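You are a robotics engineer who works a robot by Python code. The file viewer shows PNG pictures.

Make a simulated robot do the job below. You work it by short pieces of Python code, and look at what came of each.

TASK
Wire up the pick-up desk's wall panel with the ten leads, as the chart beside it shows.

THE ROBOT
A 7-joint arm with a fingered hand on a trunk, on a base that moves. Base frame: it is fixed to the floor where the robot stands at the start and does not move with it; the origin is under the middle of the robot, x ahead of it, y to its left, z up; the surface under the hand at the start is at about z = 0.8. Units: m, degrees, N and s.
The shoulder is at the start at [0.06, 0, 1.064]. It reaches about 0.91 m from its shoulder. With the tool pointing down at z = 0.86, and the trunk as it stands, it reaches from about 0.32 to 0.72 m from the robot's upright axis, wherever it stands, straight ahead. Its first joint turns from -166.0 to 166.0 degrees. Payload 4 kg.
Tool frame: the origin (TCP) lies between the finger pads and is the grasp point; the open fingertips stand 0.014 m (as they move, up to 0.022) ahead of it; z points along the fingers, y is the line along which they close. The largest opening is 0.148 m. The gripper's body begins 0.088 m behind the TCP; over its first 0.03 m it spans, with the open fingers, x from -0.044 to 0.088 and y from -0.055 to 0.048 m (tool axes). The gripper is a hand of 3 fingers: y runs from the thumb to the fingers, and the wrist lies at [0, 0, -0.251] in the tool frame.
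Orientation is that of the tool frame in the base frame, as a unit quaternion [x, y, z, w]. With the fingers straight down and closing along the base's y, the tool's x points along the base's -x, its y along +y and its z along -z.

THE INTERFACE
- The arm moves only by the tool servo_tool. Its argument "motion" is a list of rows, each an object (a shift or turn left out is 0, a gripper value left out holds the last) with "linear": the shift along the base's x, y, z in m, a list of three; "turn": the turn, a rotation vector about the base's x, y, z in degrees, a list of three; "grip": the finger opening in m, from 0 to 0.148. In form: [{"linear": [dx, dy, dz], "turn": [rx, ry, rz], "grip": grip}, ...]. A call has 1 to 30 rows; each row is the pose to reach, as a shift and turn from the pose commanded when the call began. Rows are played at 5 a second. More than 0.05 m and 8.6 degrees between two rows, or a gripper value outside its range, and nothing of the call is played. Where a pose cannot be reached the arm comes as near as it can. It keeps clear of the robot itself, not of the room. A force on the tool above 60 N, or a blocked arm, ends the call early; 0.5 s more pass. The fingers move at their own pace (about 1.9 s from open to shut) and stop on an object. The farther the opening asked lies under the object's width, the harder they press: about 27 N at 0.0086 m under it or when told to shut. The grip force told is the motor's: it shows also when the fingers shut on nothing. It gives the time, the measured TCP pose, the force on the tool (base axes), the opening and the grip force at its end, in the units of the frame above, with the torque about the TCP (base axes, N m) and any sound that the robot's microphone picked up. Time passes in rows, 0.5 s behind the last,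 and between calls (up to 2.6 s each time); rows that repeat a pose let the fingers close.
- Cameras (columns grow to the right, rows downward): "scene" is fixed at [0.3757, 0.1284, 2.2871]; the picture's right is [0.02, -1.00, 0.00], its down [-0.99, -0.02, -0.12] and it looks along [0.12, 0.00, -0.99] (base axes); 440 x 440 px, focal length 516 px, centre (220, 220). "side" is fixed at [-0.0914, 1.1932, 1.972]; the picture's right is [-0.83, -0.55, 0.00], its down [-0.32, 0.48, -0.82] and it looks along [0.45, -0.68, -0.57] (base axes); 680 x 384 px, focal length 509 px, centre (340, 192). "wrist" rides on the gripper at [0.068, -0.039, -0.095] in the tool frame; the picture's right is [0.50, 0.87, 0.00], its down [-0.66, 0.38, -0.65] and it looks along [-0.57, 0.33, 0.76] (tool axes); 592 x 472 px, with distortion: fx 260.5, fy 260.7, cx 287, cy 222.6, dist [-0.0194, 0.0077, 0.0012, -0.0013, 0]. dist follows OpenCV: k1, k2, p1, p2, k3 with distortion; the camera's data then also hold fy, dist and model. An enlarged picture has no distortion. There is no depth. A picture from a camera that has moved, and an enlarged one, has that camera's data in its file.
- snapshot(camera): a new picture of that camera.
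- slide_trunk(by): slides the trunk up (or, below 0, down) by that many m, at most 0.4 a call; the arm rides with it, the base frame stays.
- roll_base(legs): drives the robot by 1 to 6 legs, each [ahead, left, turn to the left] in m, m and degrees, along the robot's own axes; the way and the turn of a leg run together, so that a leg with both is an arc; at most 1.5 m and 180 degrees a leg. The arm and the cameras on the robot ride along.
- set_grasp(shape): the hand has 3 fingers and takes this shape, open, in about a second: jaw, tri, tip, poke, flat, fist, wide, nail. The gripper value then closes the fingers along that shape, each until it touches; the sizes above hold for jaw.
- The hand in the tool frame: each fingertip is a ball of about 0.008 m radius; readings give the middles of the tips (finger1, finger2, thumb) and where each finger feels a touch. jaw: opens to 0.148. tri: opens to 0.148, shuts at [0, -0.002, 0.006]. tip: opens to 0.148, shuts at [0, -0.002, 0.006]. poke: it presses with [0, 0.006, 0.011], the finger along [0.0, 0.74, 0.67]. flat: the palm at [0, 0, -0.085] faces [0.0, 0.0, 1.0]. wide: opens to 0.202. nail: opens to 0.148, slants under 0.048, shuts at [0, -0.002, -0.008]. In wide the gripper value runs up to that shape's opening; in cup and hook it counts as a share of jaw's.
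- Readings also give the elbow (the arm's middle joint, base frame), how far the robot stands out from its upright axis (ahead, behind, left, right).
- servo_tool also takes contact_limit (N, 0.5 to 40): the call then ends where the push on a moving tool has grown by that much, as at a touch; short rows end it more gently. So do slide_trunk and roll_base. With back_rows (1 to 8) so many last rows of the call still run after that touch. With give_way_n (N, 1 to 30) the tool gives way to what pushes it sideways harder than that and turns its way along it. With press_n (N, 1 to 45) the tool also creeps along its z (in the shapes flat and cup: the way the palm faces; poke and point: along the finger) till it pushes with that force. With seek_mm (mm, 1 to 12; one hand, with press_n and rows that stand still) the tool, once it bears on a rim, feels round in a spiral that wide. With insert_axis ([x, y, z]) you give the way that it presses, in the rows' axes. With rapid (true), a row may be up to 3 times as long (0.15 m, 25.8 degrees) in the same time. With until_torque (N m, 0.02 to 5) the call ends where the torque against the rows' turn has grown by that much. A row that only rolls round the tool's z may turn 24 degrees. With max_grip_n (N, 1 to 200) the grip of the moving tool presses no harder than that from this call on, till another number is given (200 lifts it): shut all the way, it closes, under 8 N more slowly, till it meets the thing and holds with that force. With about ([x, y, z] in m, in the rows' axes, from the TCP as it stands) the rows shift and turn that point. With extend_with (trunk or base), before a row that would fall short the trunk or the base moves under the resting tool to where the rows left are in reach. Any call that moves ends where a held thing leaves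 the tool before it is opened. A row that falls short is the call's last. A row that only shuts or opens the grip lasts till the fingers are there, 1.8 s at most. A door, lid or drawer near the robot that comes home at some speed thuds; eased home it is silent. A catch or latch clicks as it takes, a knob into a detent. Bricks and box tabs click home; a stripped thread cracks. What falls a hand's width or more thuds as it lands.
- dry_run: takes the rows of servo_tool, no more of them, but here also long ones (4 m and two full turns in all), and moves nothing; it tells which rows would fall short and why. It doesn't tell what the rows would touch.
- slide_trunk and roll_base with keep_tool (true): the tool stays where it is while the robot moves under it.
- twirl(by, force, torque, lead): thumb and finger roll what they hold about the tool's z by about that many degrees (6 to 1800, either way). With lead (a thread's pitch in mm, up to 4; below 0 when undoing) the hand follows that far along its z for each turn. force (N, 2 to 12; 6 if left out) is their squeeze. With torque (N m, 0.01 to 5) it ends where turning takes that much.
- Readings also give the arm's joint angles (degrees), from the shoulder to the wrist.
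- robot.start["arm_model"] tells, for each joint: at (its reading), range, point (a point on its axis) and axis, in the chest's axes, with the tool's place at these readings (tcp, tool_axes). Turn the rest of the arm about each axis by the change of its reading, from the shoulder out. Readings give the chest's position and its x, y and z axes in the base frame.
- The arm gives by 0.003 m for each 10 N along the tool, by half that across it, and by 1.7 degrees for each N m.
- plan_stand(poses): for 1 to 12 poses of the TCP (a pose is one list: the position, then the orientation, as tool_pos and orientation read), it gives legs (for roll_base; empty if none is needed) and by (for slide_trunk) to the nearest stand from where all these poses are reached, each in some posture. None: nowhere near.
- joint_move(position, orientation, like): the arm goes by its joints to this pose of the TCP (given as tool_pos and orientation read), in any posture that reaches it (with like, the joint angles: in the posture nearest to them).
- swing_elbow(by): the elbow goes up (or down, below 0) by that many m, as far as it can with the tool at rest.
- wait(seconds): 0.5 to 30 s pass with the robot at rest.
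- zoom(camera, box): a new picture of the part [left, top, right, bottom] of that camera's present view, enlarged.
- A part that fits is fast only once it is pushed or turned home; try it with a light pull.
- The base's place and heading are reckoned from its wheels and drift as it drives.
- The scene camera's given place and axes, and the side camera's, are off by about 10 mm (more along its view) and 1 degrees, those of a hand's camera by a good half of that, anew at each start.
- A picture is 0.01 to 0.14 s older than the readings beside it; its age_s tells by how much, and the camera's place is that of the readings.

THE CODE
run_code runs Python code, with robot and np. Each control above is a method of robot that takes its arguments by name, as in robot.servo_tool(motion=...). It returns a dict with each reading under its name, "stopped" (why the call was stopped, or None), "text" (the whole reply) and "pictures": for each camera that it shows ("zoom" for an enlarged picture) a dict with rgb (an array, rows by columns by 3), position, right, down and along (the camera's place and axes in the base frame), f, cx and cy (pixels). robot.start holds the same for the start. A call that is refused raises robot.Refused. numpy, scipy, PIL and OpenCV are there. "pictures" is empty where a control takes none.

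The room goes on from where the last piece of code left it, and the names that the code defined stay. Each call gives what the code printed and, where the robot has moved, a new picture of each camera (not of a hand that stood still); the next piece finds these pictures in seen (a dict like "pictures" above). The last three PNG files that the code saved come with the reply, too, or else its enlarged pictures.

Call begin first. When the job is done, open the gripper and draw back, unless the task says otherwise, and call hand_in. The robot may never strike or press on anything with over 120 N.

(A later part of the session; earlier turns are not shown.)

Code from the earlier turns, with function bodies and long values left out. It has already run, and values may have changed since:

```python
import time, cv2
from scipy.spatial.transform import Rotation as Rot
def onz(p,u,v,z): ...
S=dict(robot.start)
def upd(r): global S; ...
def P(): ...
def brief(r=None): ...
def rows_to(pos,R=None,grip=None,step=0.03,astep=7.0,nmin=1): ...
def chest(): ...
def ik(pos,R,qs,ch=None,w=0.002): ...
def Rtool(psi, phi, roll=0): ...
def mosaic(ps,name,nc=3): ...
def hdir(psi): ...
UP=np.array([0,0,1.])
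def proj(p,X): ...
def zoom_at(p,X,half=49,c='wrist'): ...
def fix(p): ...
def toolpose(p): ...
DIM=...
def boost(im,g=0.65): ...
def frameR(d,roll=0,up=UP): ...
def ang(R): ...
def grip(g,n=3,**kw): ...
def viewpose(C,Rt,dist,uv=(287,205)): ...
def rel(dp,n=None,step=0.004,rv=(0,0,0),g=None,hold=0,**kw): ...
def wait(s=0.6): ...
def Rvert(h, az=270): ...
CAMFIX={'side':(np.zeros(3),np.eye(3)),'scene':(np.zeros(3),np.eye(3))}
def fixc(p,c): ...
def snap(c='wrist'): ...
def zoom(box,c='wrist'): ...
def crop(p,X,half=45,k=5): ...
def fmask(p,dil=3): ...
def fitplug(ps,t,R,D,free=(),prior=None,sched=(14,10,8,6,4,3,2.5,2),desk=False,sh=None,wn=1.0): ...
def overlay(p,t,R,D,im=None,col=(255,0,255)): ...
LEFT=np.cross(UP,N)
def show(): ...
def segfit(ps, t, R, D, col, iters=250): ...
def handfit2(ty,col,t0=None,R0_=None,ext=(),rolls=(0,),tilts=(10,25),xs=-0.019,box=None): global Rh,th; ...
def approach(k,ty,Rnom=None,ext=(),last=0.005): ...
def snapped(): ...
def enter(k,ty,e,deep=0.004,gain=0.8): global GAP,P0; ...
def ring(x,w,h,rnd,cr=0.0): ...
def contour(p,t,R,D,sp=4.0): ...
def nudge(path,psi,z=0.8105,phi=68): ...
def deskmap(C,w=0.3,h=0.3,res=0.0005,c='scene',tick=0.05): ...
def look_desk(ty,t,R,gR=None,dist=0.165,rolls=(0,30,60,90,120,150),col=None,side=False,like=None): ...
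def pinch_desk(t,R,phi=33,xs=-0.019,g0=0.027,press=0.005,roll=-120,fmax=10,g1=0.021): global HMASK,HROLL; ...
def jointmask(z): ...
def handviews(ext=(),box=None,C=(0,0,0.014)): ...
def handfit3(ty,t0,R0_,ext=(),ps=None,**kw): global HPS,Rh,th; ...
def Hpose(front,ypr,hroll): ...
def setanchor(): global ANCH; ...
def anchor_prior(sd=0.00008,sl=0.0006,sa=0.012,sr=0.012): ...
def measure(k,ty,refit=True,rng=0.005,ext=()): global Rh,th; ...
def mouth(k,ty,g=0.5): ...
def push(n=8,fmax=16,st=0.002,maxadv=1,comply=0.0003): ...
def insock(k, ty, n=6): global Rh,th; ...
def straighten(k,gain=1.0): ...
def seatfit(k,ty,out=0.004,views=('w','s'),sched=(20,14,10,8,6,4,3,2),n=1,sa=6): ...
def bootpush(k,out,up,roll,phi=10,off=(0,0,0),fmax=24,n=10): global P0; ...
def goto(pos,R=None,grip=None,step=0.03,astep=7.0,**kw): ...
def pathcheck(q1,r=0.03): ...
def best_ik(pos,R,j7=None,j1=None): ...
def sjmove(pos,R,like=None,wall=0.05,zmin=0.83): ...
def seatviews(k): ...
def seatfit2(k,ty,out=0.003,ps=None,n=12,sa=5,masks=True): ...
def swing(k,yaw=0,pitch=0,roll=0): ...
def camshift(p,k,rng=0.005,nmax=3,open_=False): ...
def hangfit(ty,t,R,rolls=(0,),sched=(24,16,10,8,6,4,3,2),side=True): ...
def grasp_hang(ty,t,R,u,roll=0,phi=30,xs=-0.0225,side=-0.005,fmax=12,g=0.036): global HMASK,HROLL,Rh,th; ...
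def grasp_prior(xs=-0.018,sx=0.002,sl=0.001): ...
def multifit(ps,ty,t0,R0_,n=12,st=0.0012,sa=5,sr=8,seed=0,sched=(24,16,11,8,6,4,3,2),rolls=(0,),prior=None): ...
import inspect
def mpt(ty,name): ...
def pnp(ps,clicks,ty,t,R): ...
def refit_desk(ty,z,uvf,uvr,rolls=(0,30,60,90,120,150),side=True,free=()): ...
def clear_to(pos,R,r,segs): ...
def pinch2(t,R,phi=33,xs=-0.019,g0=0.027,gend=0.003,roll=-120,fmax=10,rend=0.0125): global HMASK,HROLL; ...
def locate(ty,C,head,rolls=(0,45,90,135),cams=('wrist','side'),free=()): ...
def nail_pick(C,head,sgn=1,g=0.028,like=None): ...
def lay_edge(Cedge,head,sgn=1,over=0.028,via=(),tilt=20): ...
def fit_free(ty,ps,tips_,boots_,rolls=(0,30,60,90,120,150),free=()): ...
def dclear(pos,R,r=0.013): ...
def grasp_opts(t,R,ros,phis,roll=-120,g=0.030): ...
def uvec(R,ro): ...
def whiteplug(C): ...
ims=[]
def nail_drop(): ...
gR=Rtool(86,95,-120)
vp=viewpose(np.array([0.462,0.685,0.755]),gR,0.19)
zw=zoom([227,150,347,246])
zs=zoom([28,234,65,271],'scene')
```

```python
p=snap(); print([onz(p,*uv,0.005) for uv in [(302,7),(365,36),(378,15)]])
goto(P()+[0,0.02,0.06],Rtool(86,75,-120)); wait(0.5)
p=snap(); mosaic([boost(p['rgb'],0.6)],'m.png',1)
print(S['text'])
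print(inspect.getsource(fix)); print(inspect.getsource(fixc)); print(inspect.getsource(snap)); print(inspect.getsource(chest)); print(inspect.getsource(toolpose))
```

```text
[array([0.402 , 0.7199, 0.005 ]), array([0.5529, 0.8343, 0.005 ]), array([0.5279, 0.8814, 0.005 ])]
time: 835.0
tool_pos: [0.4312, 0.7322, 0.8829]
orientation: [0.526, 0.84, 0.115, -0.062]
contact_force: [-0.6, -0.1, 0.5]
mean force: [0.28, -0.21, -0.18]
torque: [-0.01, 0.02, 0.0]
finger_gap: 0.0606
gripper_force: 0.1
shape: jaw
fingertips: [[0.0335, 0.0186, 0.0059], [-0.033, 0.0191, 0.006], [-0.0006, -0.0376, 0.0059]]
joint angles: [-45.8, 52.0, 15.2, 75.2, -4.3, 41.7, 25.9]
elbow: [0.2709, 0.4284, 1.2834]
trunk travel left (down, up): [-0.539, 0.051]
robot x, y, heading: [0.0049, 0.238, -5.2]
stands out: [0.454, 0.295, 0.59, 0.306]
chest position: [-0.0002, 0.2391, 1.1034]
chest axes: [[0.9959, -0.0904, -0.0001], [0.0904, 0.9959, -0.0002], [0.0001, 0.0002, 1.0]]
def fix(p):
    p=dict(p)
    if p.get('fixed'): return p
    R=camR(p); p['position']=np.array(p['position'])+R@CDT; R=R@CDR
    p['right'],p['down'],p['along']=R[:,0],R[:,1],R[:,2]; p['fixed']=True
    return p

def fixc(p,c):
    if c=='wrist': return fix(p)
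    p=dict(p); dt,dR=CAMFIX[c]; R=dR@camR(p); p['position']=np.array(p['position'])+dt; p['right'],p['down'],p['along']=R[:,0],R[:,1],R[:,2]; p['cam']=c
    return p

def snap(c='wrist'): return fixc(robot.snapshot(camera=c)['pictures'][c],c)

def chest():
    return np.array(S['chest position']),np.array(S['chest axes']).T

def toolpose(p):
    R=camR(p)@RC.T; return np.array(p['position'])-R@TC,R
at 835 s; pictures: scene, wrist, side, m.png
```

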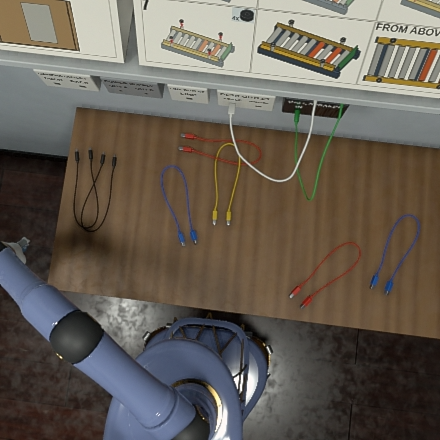

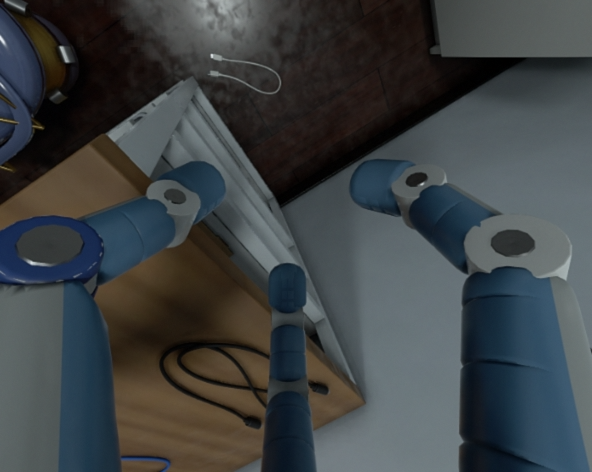

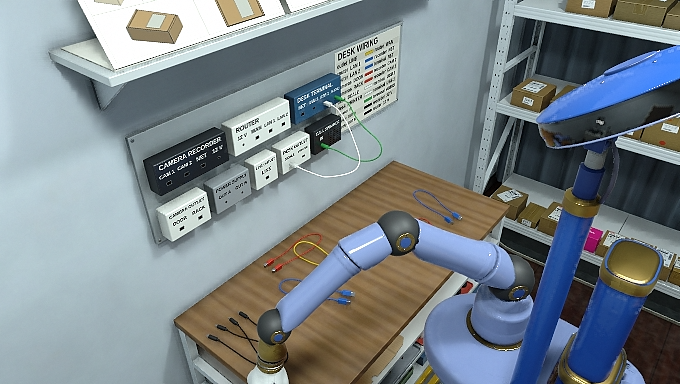

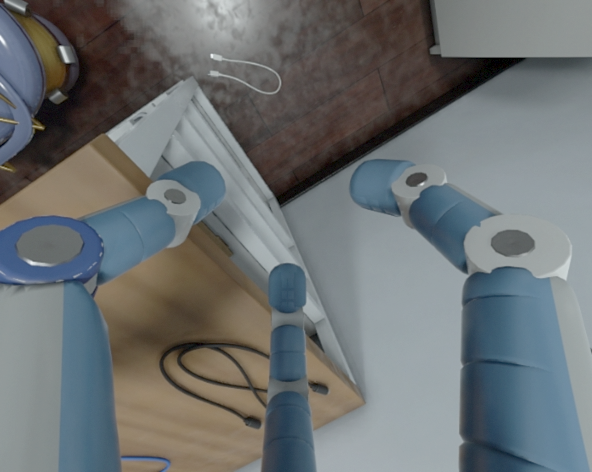

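```python
p=snap(); print('plugs',onz(p,216,57,0.005),onz(p,213,73,0.005),'loop',onz(p,280,82,0.005),'cabinet',onz(p,435,52,0.0),onz(p,525,58,0.0),'leg',onz(p,193,80,0.0))
gR=Rtool(110,45,-120); tg=np.array([0.25,0.70,1.05]); print(best_ik(tg,gR))
goto(P()+UP*0.1); goto(tg,gR,grip=0.14); wait(0.5); brief()
p=snap(); im=boost(p['rgb'],0.7)
for x in np.arange(-0.6,1.01,0.2):
    for y in np.arange(0.4,1.81,0.2):
        u,v,d=proj(p,np.array([x,y,0]))[0]
        if d>0.1 and 0<u<592 and 0<v<472: cv2.circle(im,(int(u),int(v)),2,(255,255,0),-1); cv2.putText(im,'%.1f,%.1f'%(x,y),(int(u)+2,int(v)-2),0,0.28,(255,255,0),1)
mosaic([cv2.resize(im,None,fx=1.6,fy=1.6)],'m.png',1)
print(robot.start['arm_model'])
```

```text
plugs [0.3692 0.7547 0.005 ] [0.3955 0.7177 0.005 ] loop [0.5426 0.8767 0.005 ] cabinet [0.8029 1.4044 0.    ] [ 1.0627  1.7462 -0.    ] leg [0.374  0.6546 0.    ]
(array([-56.9973,  15.8115,  -2.0111, 116.3851,  65.4818,  42.9477, -48.6636]), np.float64(4.518426739977332e-06), np.float64(0.003083682955315916))
t 838.5 pos [0.2489, 0.699, 1.0501] F [0.3, -0.8, -0.9] T [-0.01, 0.03, 0.02] gap 0.1402 gf 0.1 stop None J [-4.5, 27.5, 61.7, 116.7, 30.1, 25.9, -22.3]
{'at': [9.87, -3.76, -20.94, 130.2, -1.68, 53.32, -119.76], 'range': [[-164.0, 164.0], [-84.0, 118.0], [-147.0, 147.0], [2.0, 147.0], [-164.0, 164.0], [-115.0, 115.0], [-172.0, 172.0]], 'point': [[0.06, 0.0, -0.1617], [0.06, 0.0, 0.0002], [0.0535, 0.0011, 0.101], [0.0696, -0.015, 0.3383], [0.16, -0.0679, 0.3058], [0.3131, -0.1555, 0.1744], [0.3131, -0.1555, 0.1044]], 'axis': [[0.0, 0.0, -1.0], [0.1714, 0.9852, 0.0], [-0.0646, 0.0112, 0.9979], [0.5114, 0.859, 0.0235], [0.6962, -0.3981, -0.5973], [0.4964, 0.8681, -0.0001], [0.0, -0.0001, -1.0]], 'slides': [False, False, False, False, False, False, False], 'tcp':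 [0.3131, -0.1555, -0.0763], 'tool_axes': [[-1.0, 0.0, 0.0], [0.0, 1.0, -0.0001], [0.0, -0.0001, -1.0]]}
at 838 s; pictures: scene, wrist, side, m.png
```

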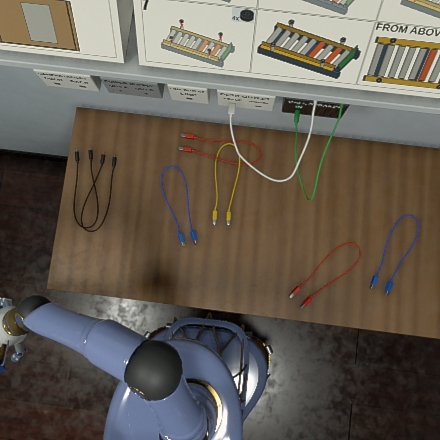

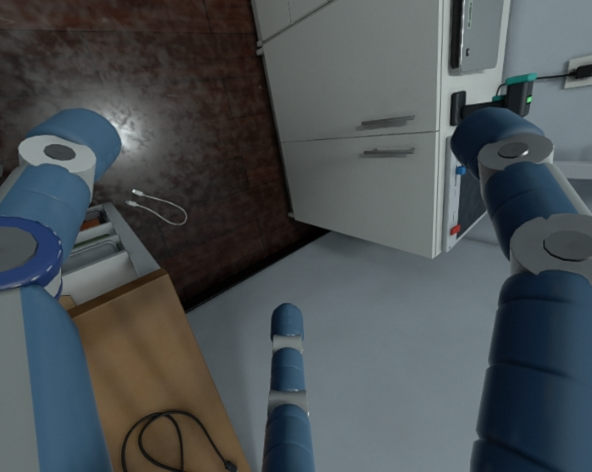

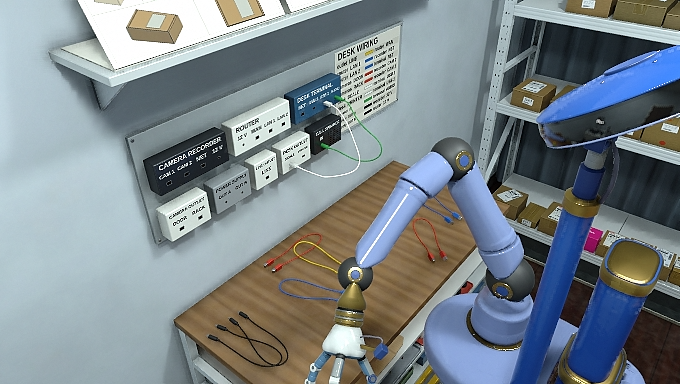

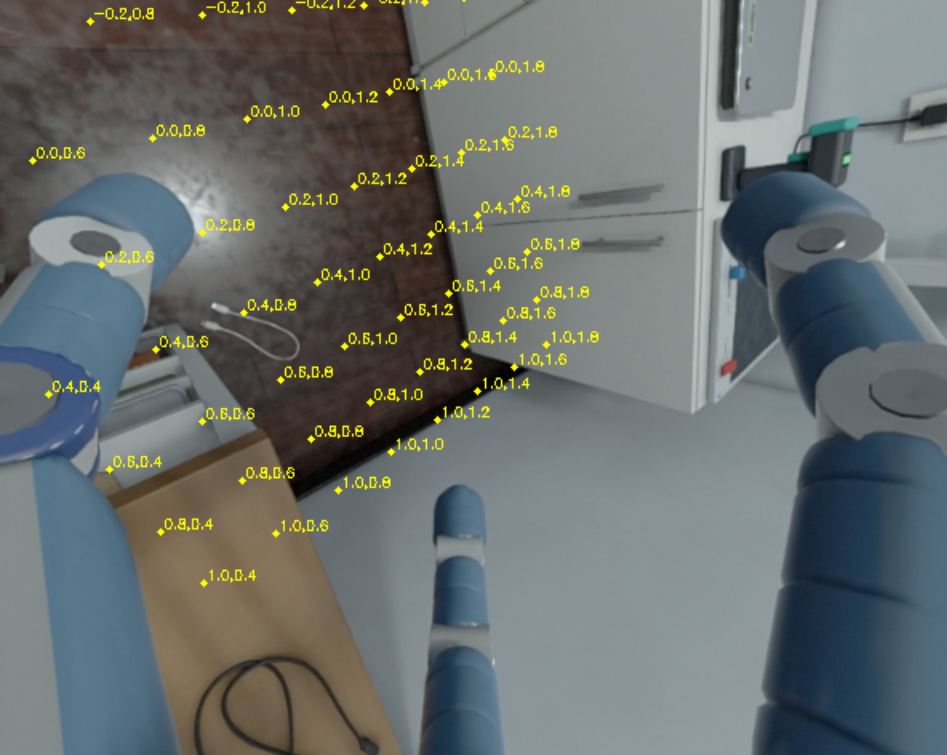

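```python
def floorgrid(p,xs,ys):
    im=boost(p['rgb'],0.7)
    for x in xs:
        for y in ys:
            u,v,d=proj(p,np.array([x,y,0]))[0]
            if d>0.1 and 0<u<592 and 0<v<472: cv2.circle(im,(int(u),int(v)),2,(255,255,0),-1); cv2.putText(im,'%.1f,%.1f'%(x,y),(int(u)+2,int(v)-2),0,0.28,(255,255,0),1)
    return cv2.resize(im,None,fx=1.4,fy=1.4)
gR=Rtool(155,55,-120); tg=np.array([0.10,0.74,1.05]); print(best_ik(tg,gR)); goto(tg,gR); wait(0.5); brief()
mosaic([floorgrid(snap(),np.arange(-1,0.61,0.2),np.arange(0.4,1.61,0.2))],'m.png',1)
Rv=Rvert(120,270)
r=robot.plan_stand(poses=[[0.369,0.755,0.0]+[float(x) for x in Rv.as_quat()],[0.369,0.755,0.15]+[float(x) for x in Rv.as_quat()]]); print(r['text'])
```

```text
(array([-75.648 ,  26.0967,  -1.894 ,  94.7434,  40.8033,  63.3888, -46.5019]), np.float64(7.919522414024227e-06), np.float64(0.0054960883097157015))
t 840.8 pos [0.1005, 0.7395, 1.0476] F [-0.5, -0.3, -0.2] T [0.02, -0.01, 0.02] gap 0.1403 gf 0.0 stop None J [-36.2, 36.6, 54.0, 94.9, 6.7, 53.8, -21.8]
legs: [[0.0, 0.3, 0.0]]
by: -0.5
at 841 s; pictures: scene, wrist, side, m.png
```

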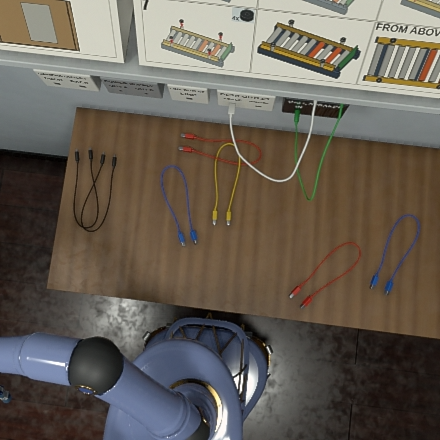

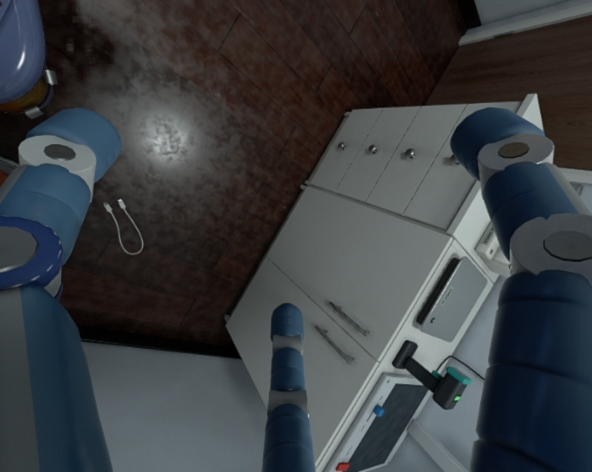

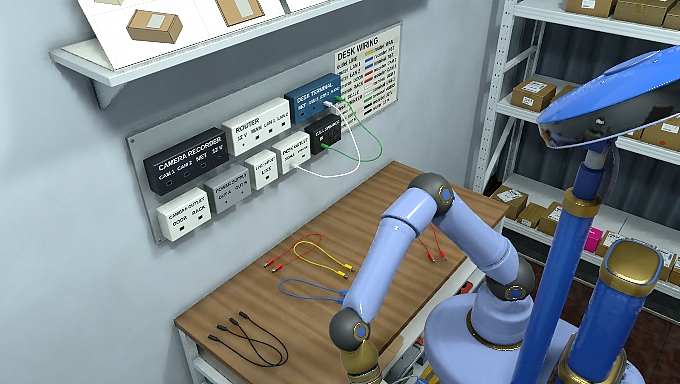

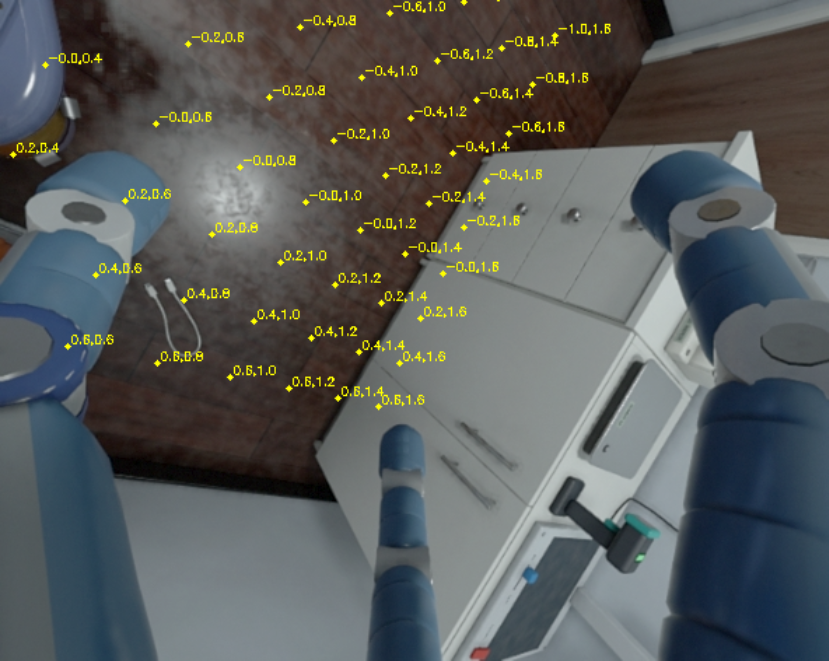

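```python
BASE0=np.array(S['robot x, y, heading']); CHZ0=chest()[0][2]
Rv=Rvert(120,270); tg=np.array([0.46,0.24,0.98]); print(best_ik(tg,Rv))
grip(0.03,3); sjmove(tg,Rv); brief()
r=upd(robot.roll_base(legs=[[-0.147,0.681,0.0]])); brief(); print(S['robot x, y, heading'],S['stands out'],chest()[0])
```

```text
(array([ -5.2326,  16.8347,   0.9998, 114.1363,  -0.3679,  49.0282,  61.2462]), np.float64(6.006804223369311e-06), np.float64(0.003224564739583911))
jmove [-7.9, 16.9, -2.4, 114.0, 1.2, 49.1, 59.7] (0.278, 0.953) 
t 845.2 pos [0.4598, 0.2403, 0.979] F [-0.7, 0.7, 0.2] T [0.03, 0.01, 0.01] gap 0.0296 gf 0.0 stop None J [-7.9, 16.9, -2.4, 114.0, 1.2, 49.1, 59.7]
t 850.6 pos [0.3708, 0.9405, 0.98] F [0.2, -0.3, -1.1] T [-0.01, 0.04, 0.01] gap 0.0296 gf 0.1 stop None J [-8.1, 16.9, -2.5, 114.0, 1.0, 49.2, 60.0]
[-0.0858, 0.9427, -5.4] [0.523, 0.304, 0.325, 0.31] [-0.0912  0.9425  1.104 ]
at 851 s; pictures: scene, wrist, side
```

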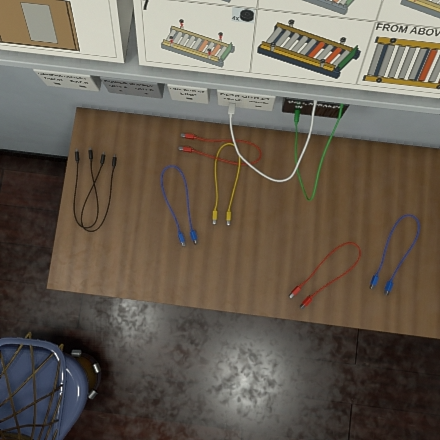

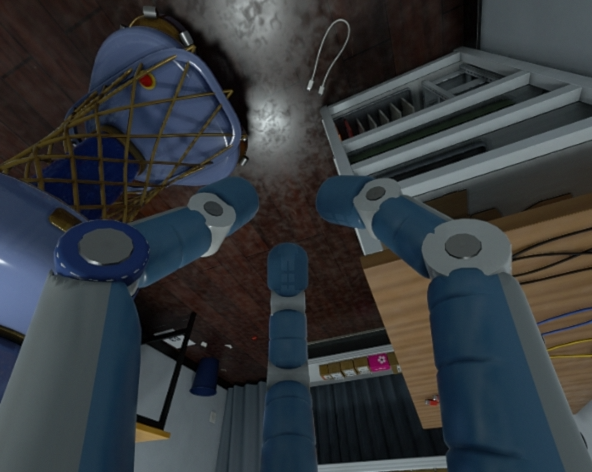

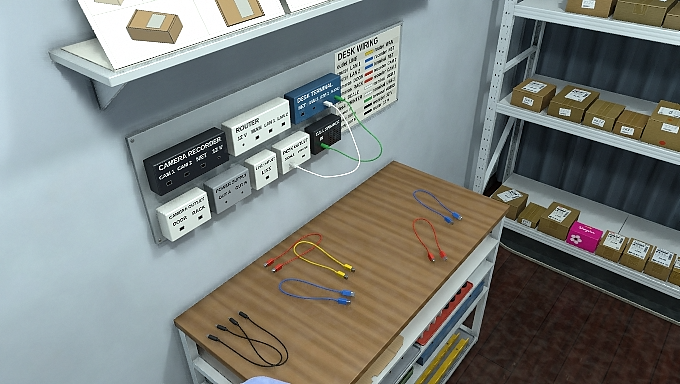

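```python
upd(robot.slide_trunk(by=-0.3)); upd(robot.slide_trunk(by=-0.22)); brief(); print(chest()[0],S['elbow'])
tg=np.array([0.37,0.83,0.12]); print(robot.dry_run(motion=rows_to(tg,Rv,None,0.04,7))['text'][:400])
goto(tg,Rv,step=0.02,contact_limit=8); wait(0.5); brief(); print(chest()[0],S['elbow'])
p=snap(); print(proj(p,np.array([0.369,0.755,0.005])))
```

```text
t 858.0 pos [0.3698, 0.9409, 0.4599] F [-0.5, 0.4, -0.1] T [-0.01, 0.05, 0.02] gap 0.0296 gf 0.1 stop None J [-8.3, 17.1, -2.6, 114.0, 1.1, 49.1, 60.0]
[-0.0898  0.9438  0.5837] [0.1016, 0.9415, 0.8973]
every row is in reach
fingertips at the last pose, as now bent (base frame): [[0.393, 0.831, 0.114], [0.359, 0.811, 0.114], [0.359, 0.85, 0.114]]
t 873.1 pos [0.37, 0.8309, 0.1194] F [-0.4, 0.1, -0.3] T [0.01, 0.01, -0.01] gap 0.0296 gf 0.2 stop None J [9.3, 66.9, -0.3, 103.5, 2.6, 9.6, 42.6]
[-0.0898  0.9437  0.5837] [0.2845, 0.853, 0.6838]
[[324.3281 200.9475   0.2413]]
at 873 s; pictures: scene, wrist, side
```

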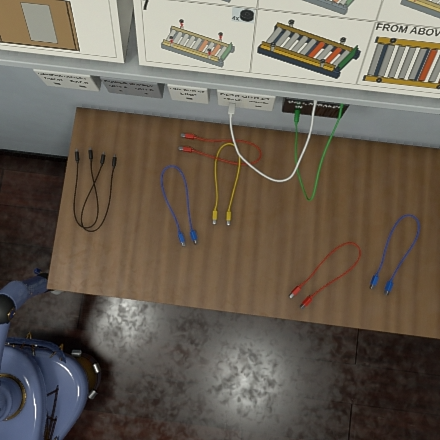

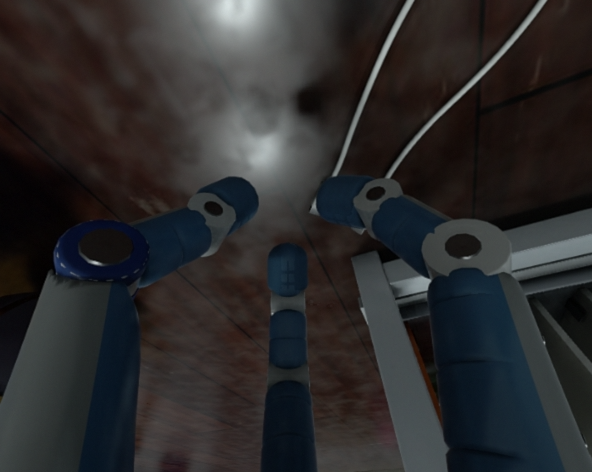

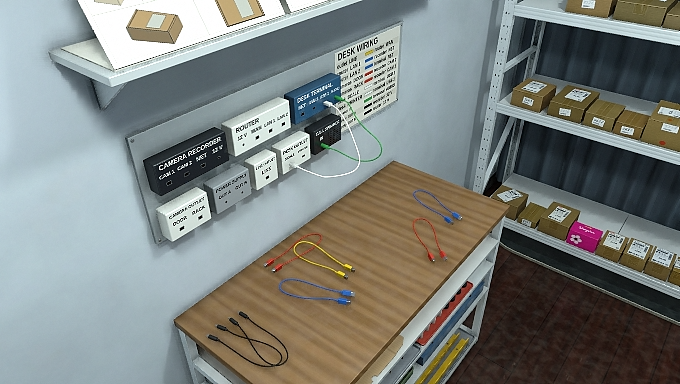

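```python
upd(robot.set_grasp(shape='nail')); grip(0.07,3)
goto(np.array([0.375,0.80,0.07]),Rv,step=0.01,contact_limit=5); wait(0.5); brief()
p=snap(); z=zoom_at(p,np.array([0.375,0.75,0.005]),70); print('leg',onz(p,365,255,0))
mosaic([boost(z['rgb'])],'m.png',1)
```

```text
t 879.4 pos [0.3753, 0.7997, 0.0699] F [0.3, -0.7, 0.6] T [-0.01, 0.02, -0.01] gap 0.0693 gf 0.1 stop None J [13.3, 75.6, -0.1, 94.2, 1.3, 10.2, 40.0]
leg [0.3902 0.685  0.    ]
at 879 s; pictures: scene, wrist, side, m.png
```

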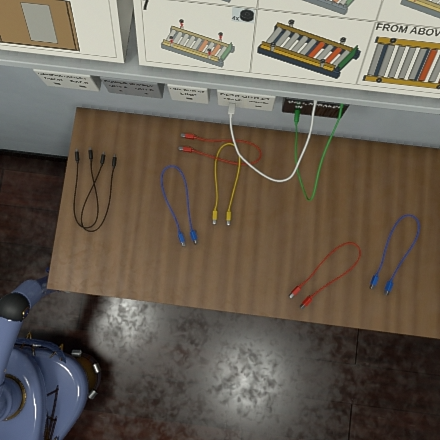

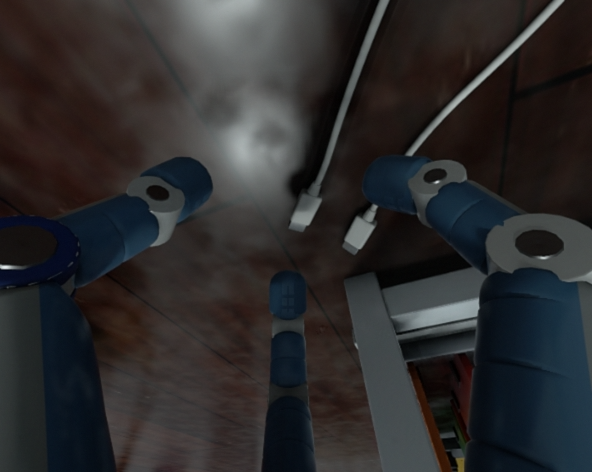

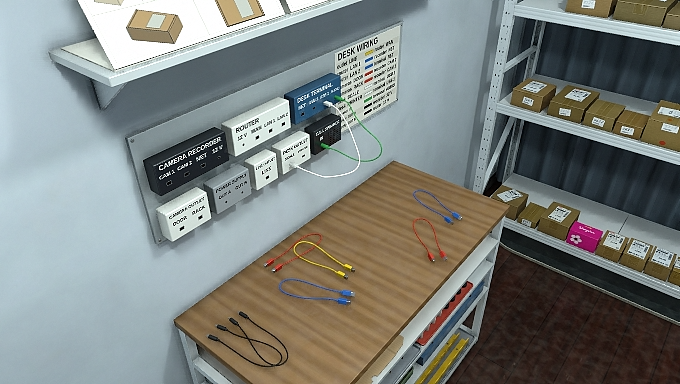

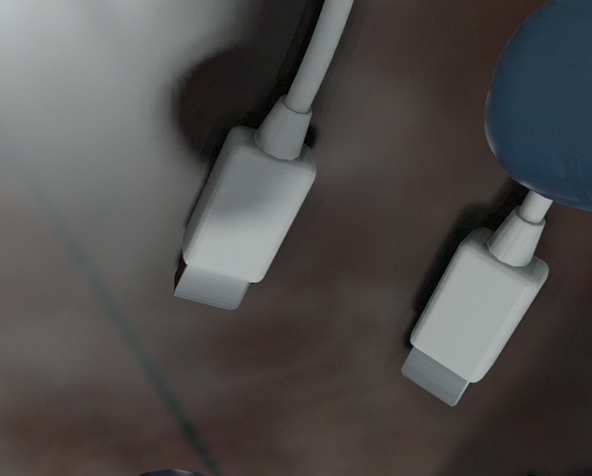

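```python
a=onz(z,222,270,0.009); b=onz(z,272,160,0.009); R=frameR(a-b); t=(a+b)/2+R[:,0]*0.013; t[2]=0.0045
z['mask']=fmask(z); ZD=0.0
try: t,R,D,sco=fitplug([z],t,R,DIM['usb'],desk=True,sched=(20,14,10,6,4,3,2))
finally: ZD=0.8
print(t,ang(R),sco,'leg',onz(p,372,273,0)); ims=[overlay(z,t,R,D)]
C=t-R[:,0]*0.013; Rv=Rvert(ang(R)[0]-90,270); p0=np.r_[C[:2],-0.001]+Rv.apply([0,0.003,0])
print(robot.dry_run(motion=rows_to(p0,Rv,None,0.04,7))['text'][:200])
goto(p0+UP*0.045,Rv,grip=0.028,step=0.008,contact_limit=5); grip(0.028,3); goto(p0+UP*0.02,Rv,step=0.006,contact_limit=4); wait(0.5); ims.append(boost(zoom([207,160,367,288])['rgb'])); brief()
mosaic(ims,'m.png',2)
```

```text
[0.3614 0.7526 0.0055] [-139.     0.3    6.7] 0.7120236051289034 leg [0.3877 0.6579 0.    ]
every row is in reach
fingertips at the last pose, as now bent (base frame): [[0.415, 0.766, -0.004], [0.36, 0.718, -0.005], [0.345, 0.791, -0.004]]
t 884.3 pos [0.3733, 0.7582, 0.0204] F [1.1, 0.2, -0.6] T [0.05, 0.01, 0.02] gap 0.0271 gf 0.1 stop None J [19.3, 84.6, 1.1, 83.5, -5.5, 11.8, 29.8]
at 884 s; pictures: scene, wrist, side, m.png
```

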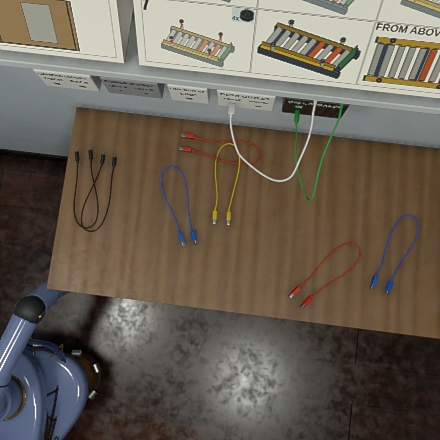

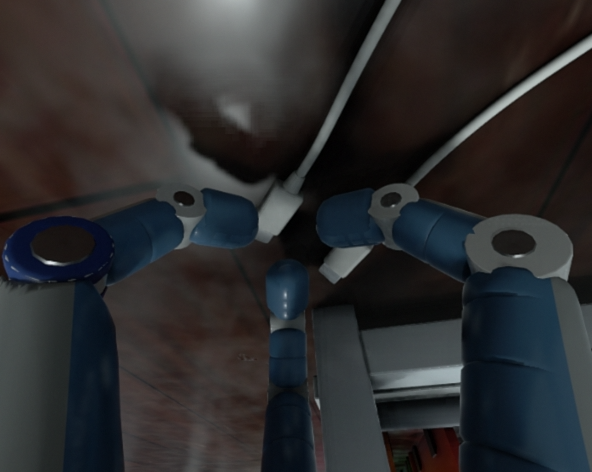

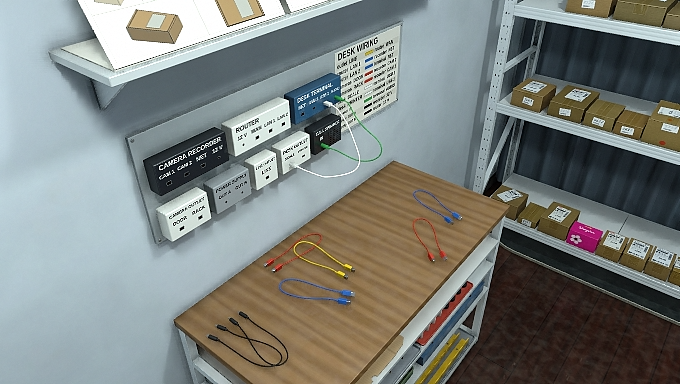

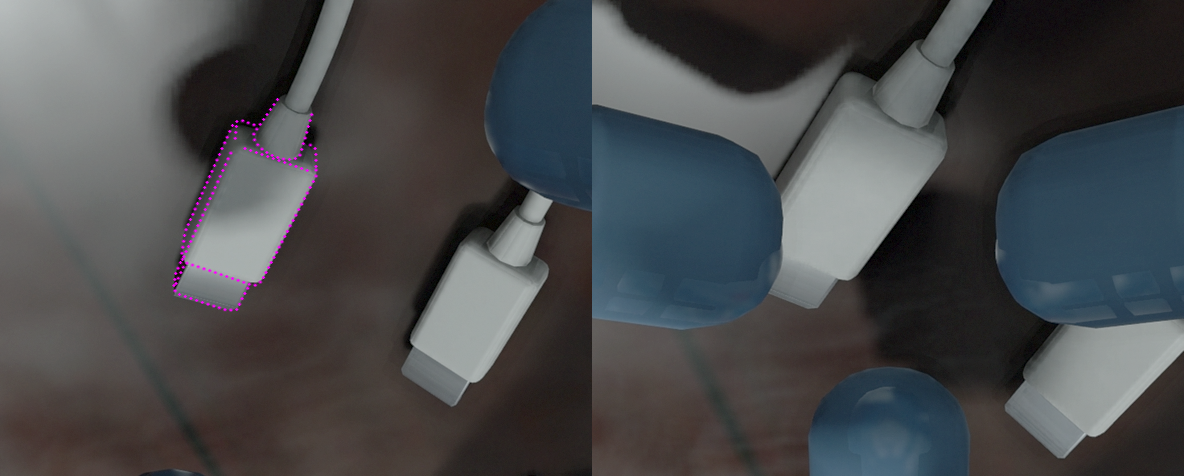

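```python
goto(p0,Rv,step=0.003,contact_limit=3); show()
grip(0,6,max_grip_n=5,press_n=3); show()
rel(UP*0.024,step=0.006); wait(0.5); show()
if S['finger_gap']>0.012:
    goto(np.array([0.39,0.85,0.12]),Rv,step=0.012); goto(np.array([0.42,0.90,0.42]),Rv,step=0.02); wait(0.5); show(); brief()
mosaic([boost(zoom([207,160,367,288])['rgb'])],'m.png',2)
```

```text
STOPPED stopped in row 8: the force on the tool changed by as much a
t 886.7 pos [0.3743, 0.7589, -0.0004] F(n,l,u) [ 0.6 -0.   1.1] gap 0.0276 gf 0.1 r [21.7 21.7 22.1] touch XX-
  stopped: stopped in row 8: the force on the tool changed by as much as was aske
t 888.8 pos [0.3739, 0.7597, -0.0012] F(n,l,u) [-0.2  0.2  2.3] gap 0.0192 gf 4.9 r [15.1 16.2 18.4] touch XXX
t 890.3 pos [0.375, 0.7593, 0.0221] F(n,l,u) [ 0.2 -0.  -0.3] gap 0.0176 gf 4.1 r [16.1 16.2 17.6] touch XXX
t 897.3 pos [0.4204, 0.901, 0.4196] F(n,l,u) [ 0.1 -0.5 -0.8] gap 0.0175 gf 2.9 r [16.1 16.2 17.6] touch XXX
t 897.3 pos [0.4204, 0.901, 0.4196] F [-0.2, -0.2, -0.3] T [-0.03, 0.01, -0.02] gap 0.0175 gf 2.9 stop None J [-2.4, 27.9, -2.0, 105.1, 1.4, 47.0, 43.3]
at 897 s; pictures: scene, wrist, side, m.png
```

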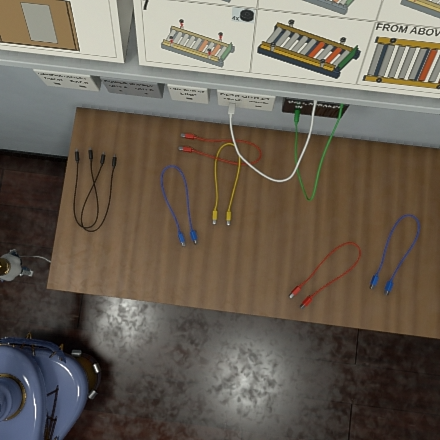

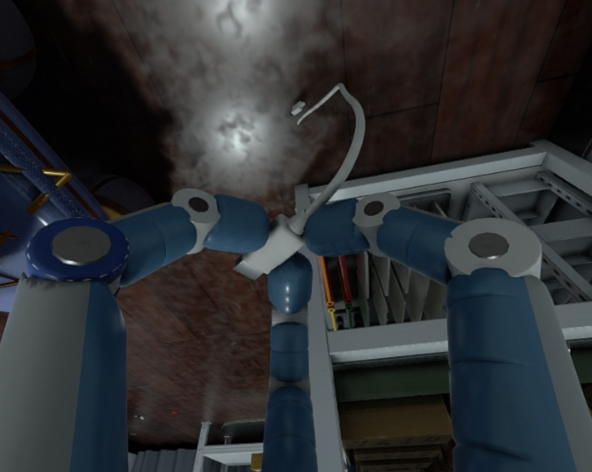

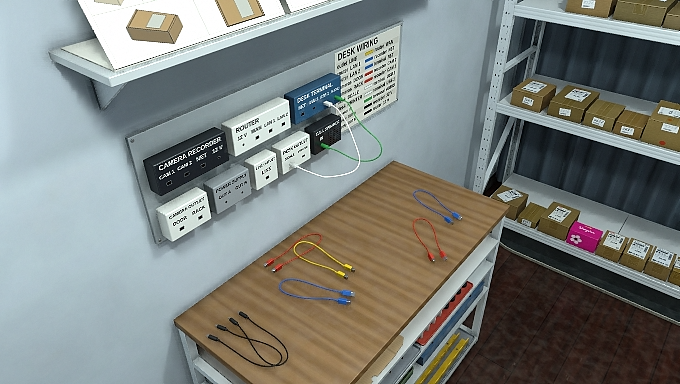

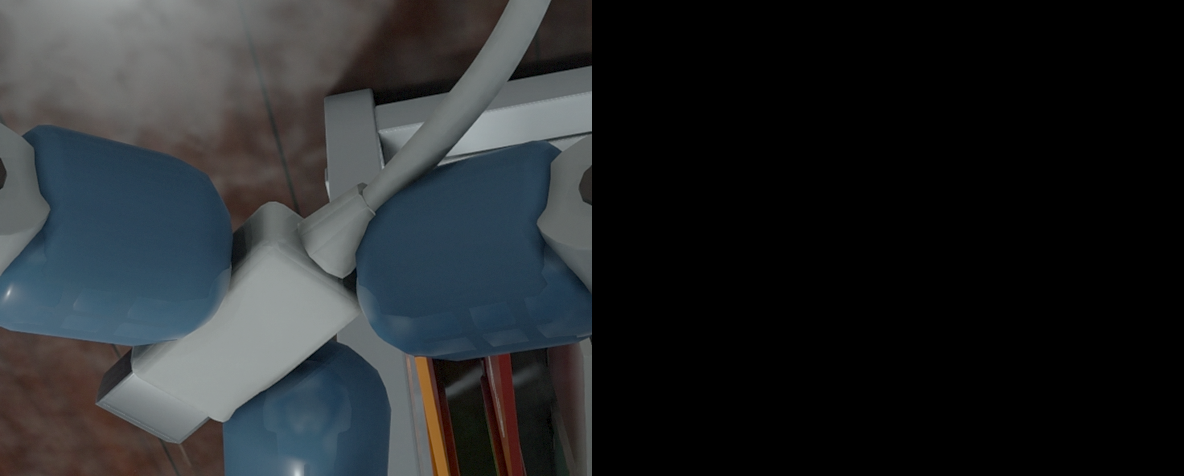

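```python
upd(robot.slide_trunk(by=0.3)); upd(robot.slide_trunk(by=0.26)); show(); print(chest()[0])
Rn=Rot.from_rotvec(-LEFT*np.radians(20))*Rv; tg=np.array([0.42,0.92,1.25]); print(Rn.apply([0,0,1]),ik(tg,Rn,np.array(S['joint angles'])))
goto(tg,Rn,step=0.015); wait(1); show(); brief()
```

```text
t 907.8 pos [0.4204, 0.9015, 0.9792] F(n,l,u) [0.7 1.  0. ] gap 0.0178 gf 4.1 r [16.1 16.2 17.6] touch XXX
[-0.0889  0.9427  1.1428]
[ 0.3401 -0.0363 -0.9397] (array([-2.8643,  0.3358,  1.3101, 95.0001, -1.8337, 64.7346, 48.2563]), np.float64(2.197735386536275e-06), np.float64(0.0005957511644824998))
t 913.0 pos [0.4185, 0.9175, 1.2492] F(n,l,u) [ 0.  -0.  -0.2] gap 0.0178 gf 3.2 r [16.1 16.2 17.6] touch XXX
t 913.0 pos [0.4185, 0.9175, 1.2492] F [-0.9, -0.5, -0.3] T [-0.04, 0.01, -0.01] gap 0.0178 gf 3.2 stop None J [-4.0, 0.6, -0.1, 94.5, -1.8, 65.5, 47.9]
at 913 s; pictures: scene, wrist, side
```

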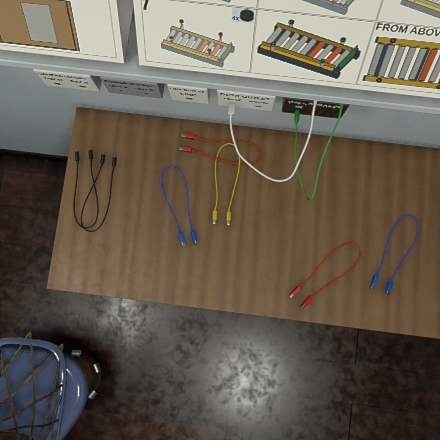

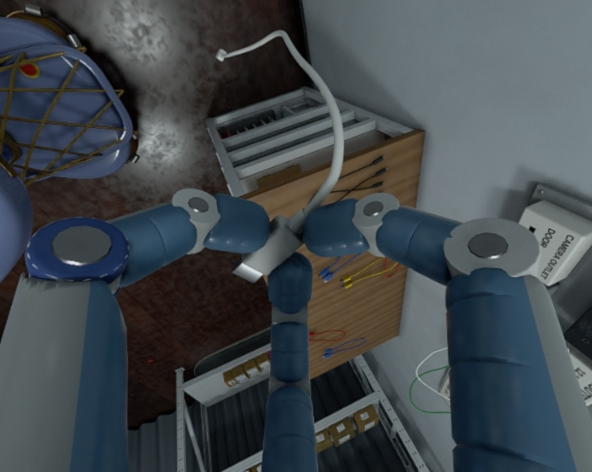

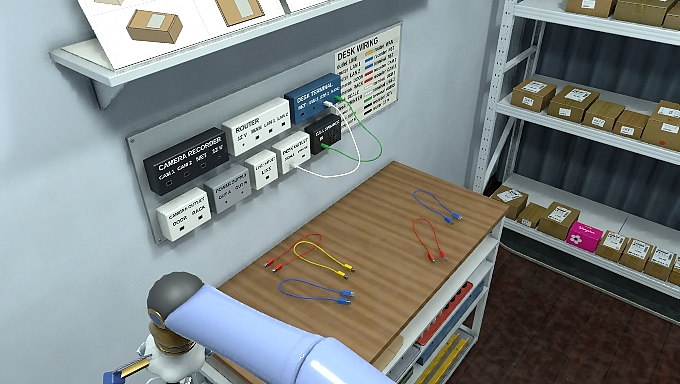

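```python
ps_=snap('scene')
PL={'y1':(214,217),'y2':(228,219),'b1':(181,238),'b2':(195,236),'r1':(187,135),'r2':(185,149),'r3':(296,292),'r4':(306,301),'b3':(374,282),'b4':(389,287),'k1':(77,157),'k2':(91,155),'k3':(103,159),'k4':(114,162)}
PV={}; ims=[]
for k,uv in PL.items():
    C=onz(ps_,*uv,0.808); a=crop(zoom_at(snap('scene'),C,37,'scene'),C,78,3); b=crop(zoom_at(snap('side'),C,57,'side'),C,55,4); PV[k]=(C,a,b)
    if k[0]!='k':
        im=np.hstack([cv2.resize(boost(a['rgb']),(220,220),interpolation=cv2.INTER_AREA),cv2.resize(boost(b['rgb']),(220,220),interpolation=cv2.INTER_AREA)]); cv2.putText(im,k,(4,16),0,0.6,(255,255,255),2); ims.append(im)
mosaic(ims,'m.png',4)
x,y,h=S['robot x, y, heading']; d=BASE0[:2]-[x,y]+np.array([-0.01,0]); 
r=upd(robot.roll_base(legs=[[float(d@hdir(h)[:2]),float(d@hdir(h+90)[:2]),0.0]])); show(); print(S['robot x, y, heading'])
```

```text
t 917.2 pos [0.4986, 0.209, 1.25] F(n,l,u) [ 0.6 -0.4  0.7] gap 0.0178 gf 3.9 r [16.1 16.2 17.6] touch XXX
[-0.0082, 0.2371, -5.9]
at 917 s; pictures: scene, wrist, side, m.png
```

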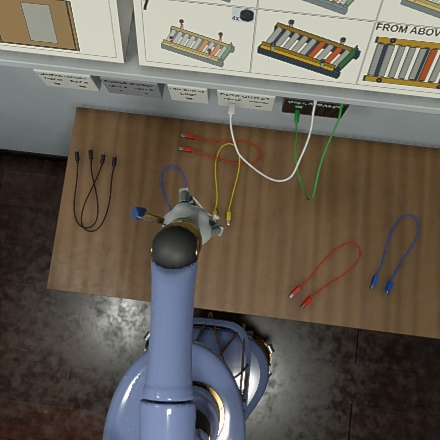

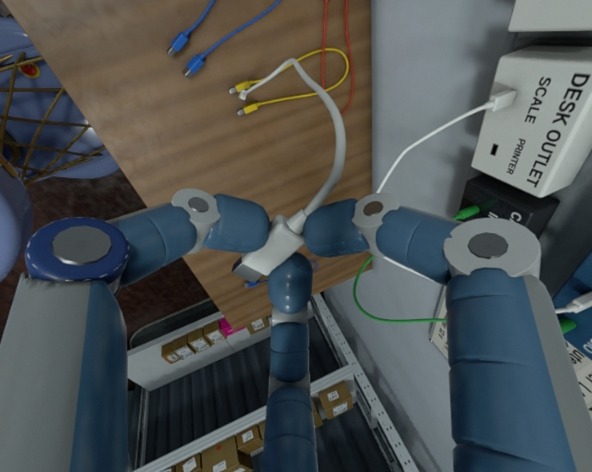

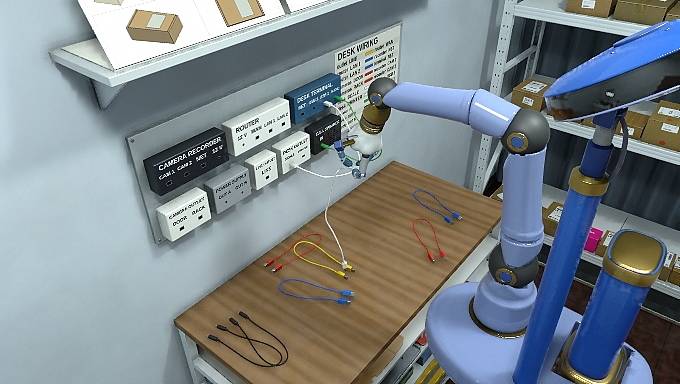

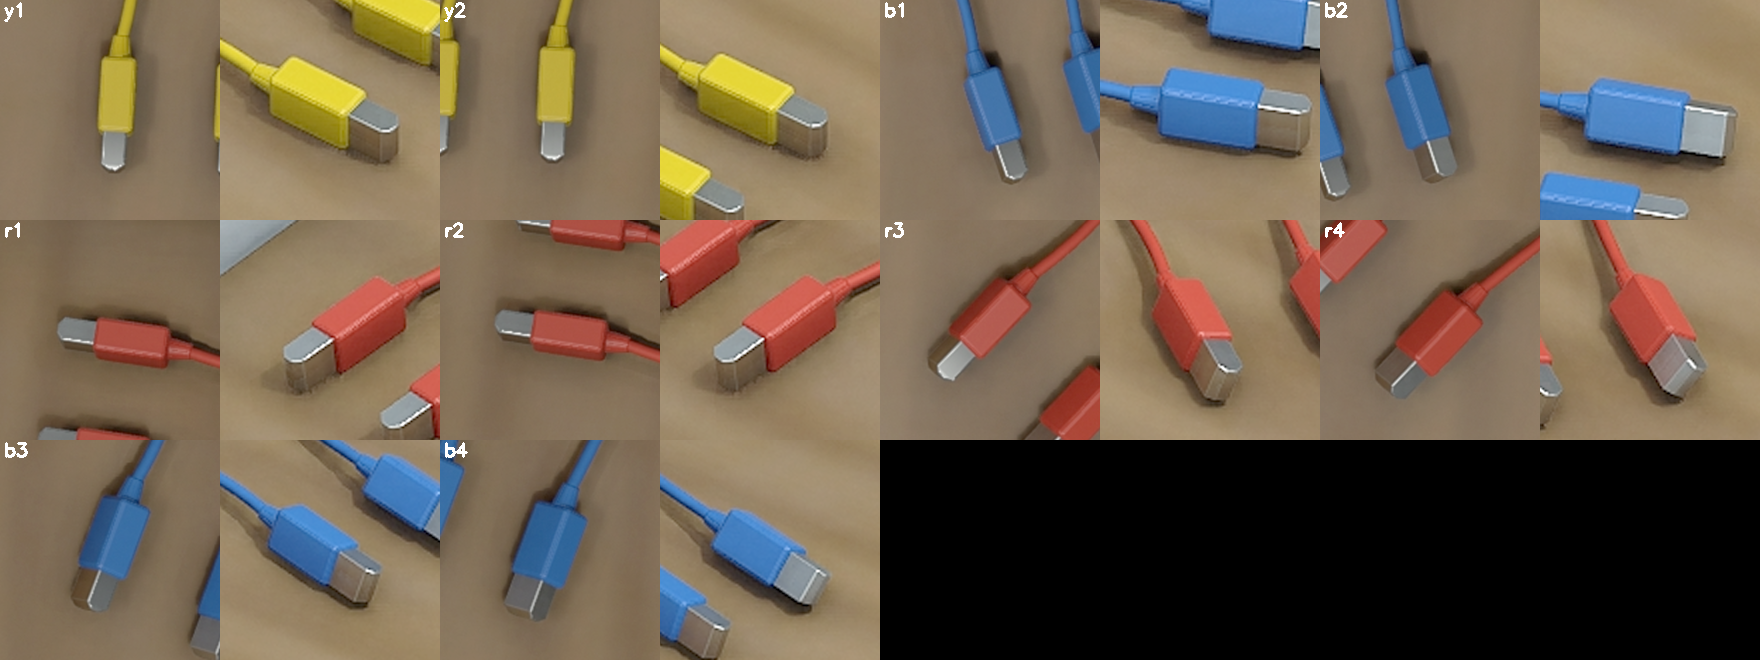

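```python
Rd=Rvert(174-90-12,270)
goto(np.array([0.44,0.06,1.23]),Rot.from_rotvec(-LEFT*np.radians(15))*Rd,step=0.012); wait(1); brief()
goto(np.array([0.42,0.05,1.0]),Rd,step=0.012); goto(np.array([0.38,0.07,0.86]),Rd,step=0.01); wait(1); show(); brief()
```

```text
t 924.0 pos [0.44, 0.0604, 1.2308] F [0.0, -0.2, -0.2] T [0.0, 0.0, -0.01] gap 0.0176 gf 3.6 stop None J [8.5, 0.1, -12.3, 97.5, 5.6, 68.1, 79.5]
t 932.8 pos [0.3797, 0.0696, 0.8608] F(n,l,u) [-0.   0.3 -0.2] gap 0.017 gf 3.4 r [14.  15.4 17.6] touch XXX
t 932.8 pos [0.3797, 0.0696, 0.8608] F [0.2, 0.4, -0.7] T [-0.01, -0.02, 0.03] gap 0.017 gf 3.4 stop None J [13.0, 34.3, -7.9, 125.3, 12.2, 21.0, 71.0]
at 933 s; pictures: scene, wrist, side
```

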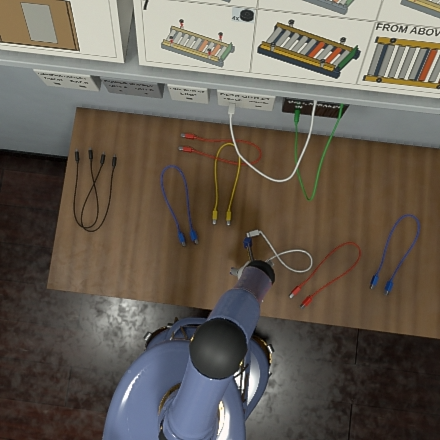

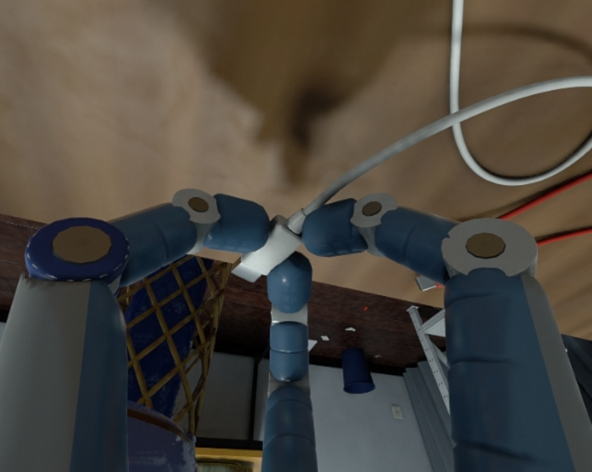

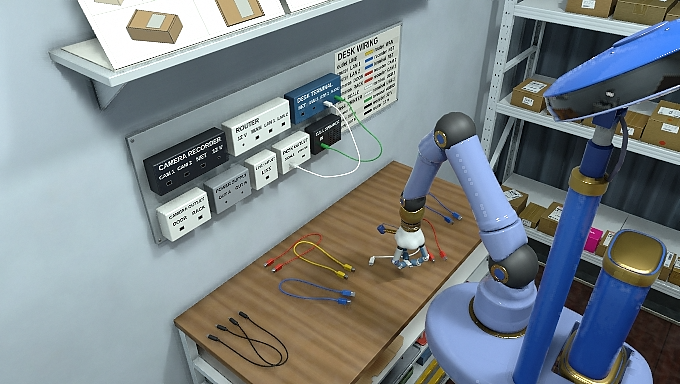

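```python
goto(np.array([0.345,0.085,0.82]),Rvert(174-90+10,270),step=0.008); wait(0.5); nail_drop(); brief()
print(CAMFIX.keys())
import re
src={k:inspect.getsource(v) for k,v in list(globals().items()) if inspect.isfunction(v) and v.__code__.co_filename.startswith('<')==inspect.getsourcefile(snap).startswith('<') and k not in('least_squares',)}
print([ (k,s.split('\n')[0]) for k,s in src.items() if re.search(r'=\s*(N|LEFT|PSI)\b',s.split('\n')[0])])
```

```text
STOPPED stopped in row 8: the force on the tool changed by as much a
t 945.2 pos [0.3439, 0.085, 0.9013] F [-0.1, -0.8, 0.0] T [0.0, 0.01, -0.02] gap 0.0602 gf 0.2 stop None J [16.7, 23.8, -4.3, 133.3, 4.5, 23.2, 55.6]
dict_keys(['side', 'scene'])
[]
at 945 s; pictures: scene, wrist, side
```

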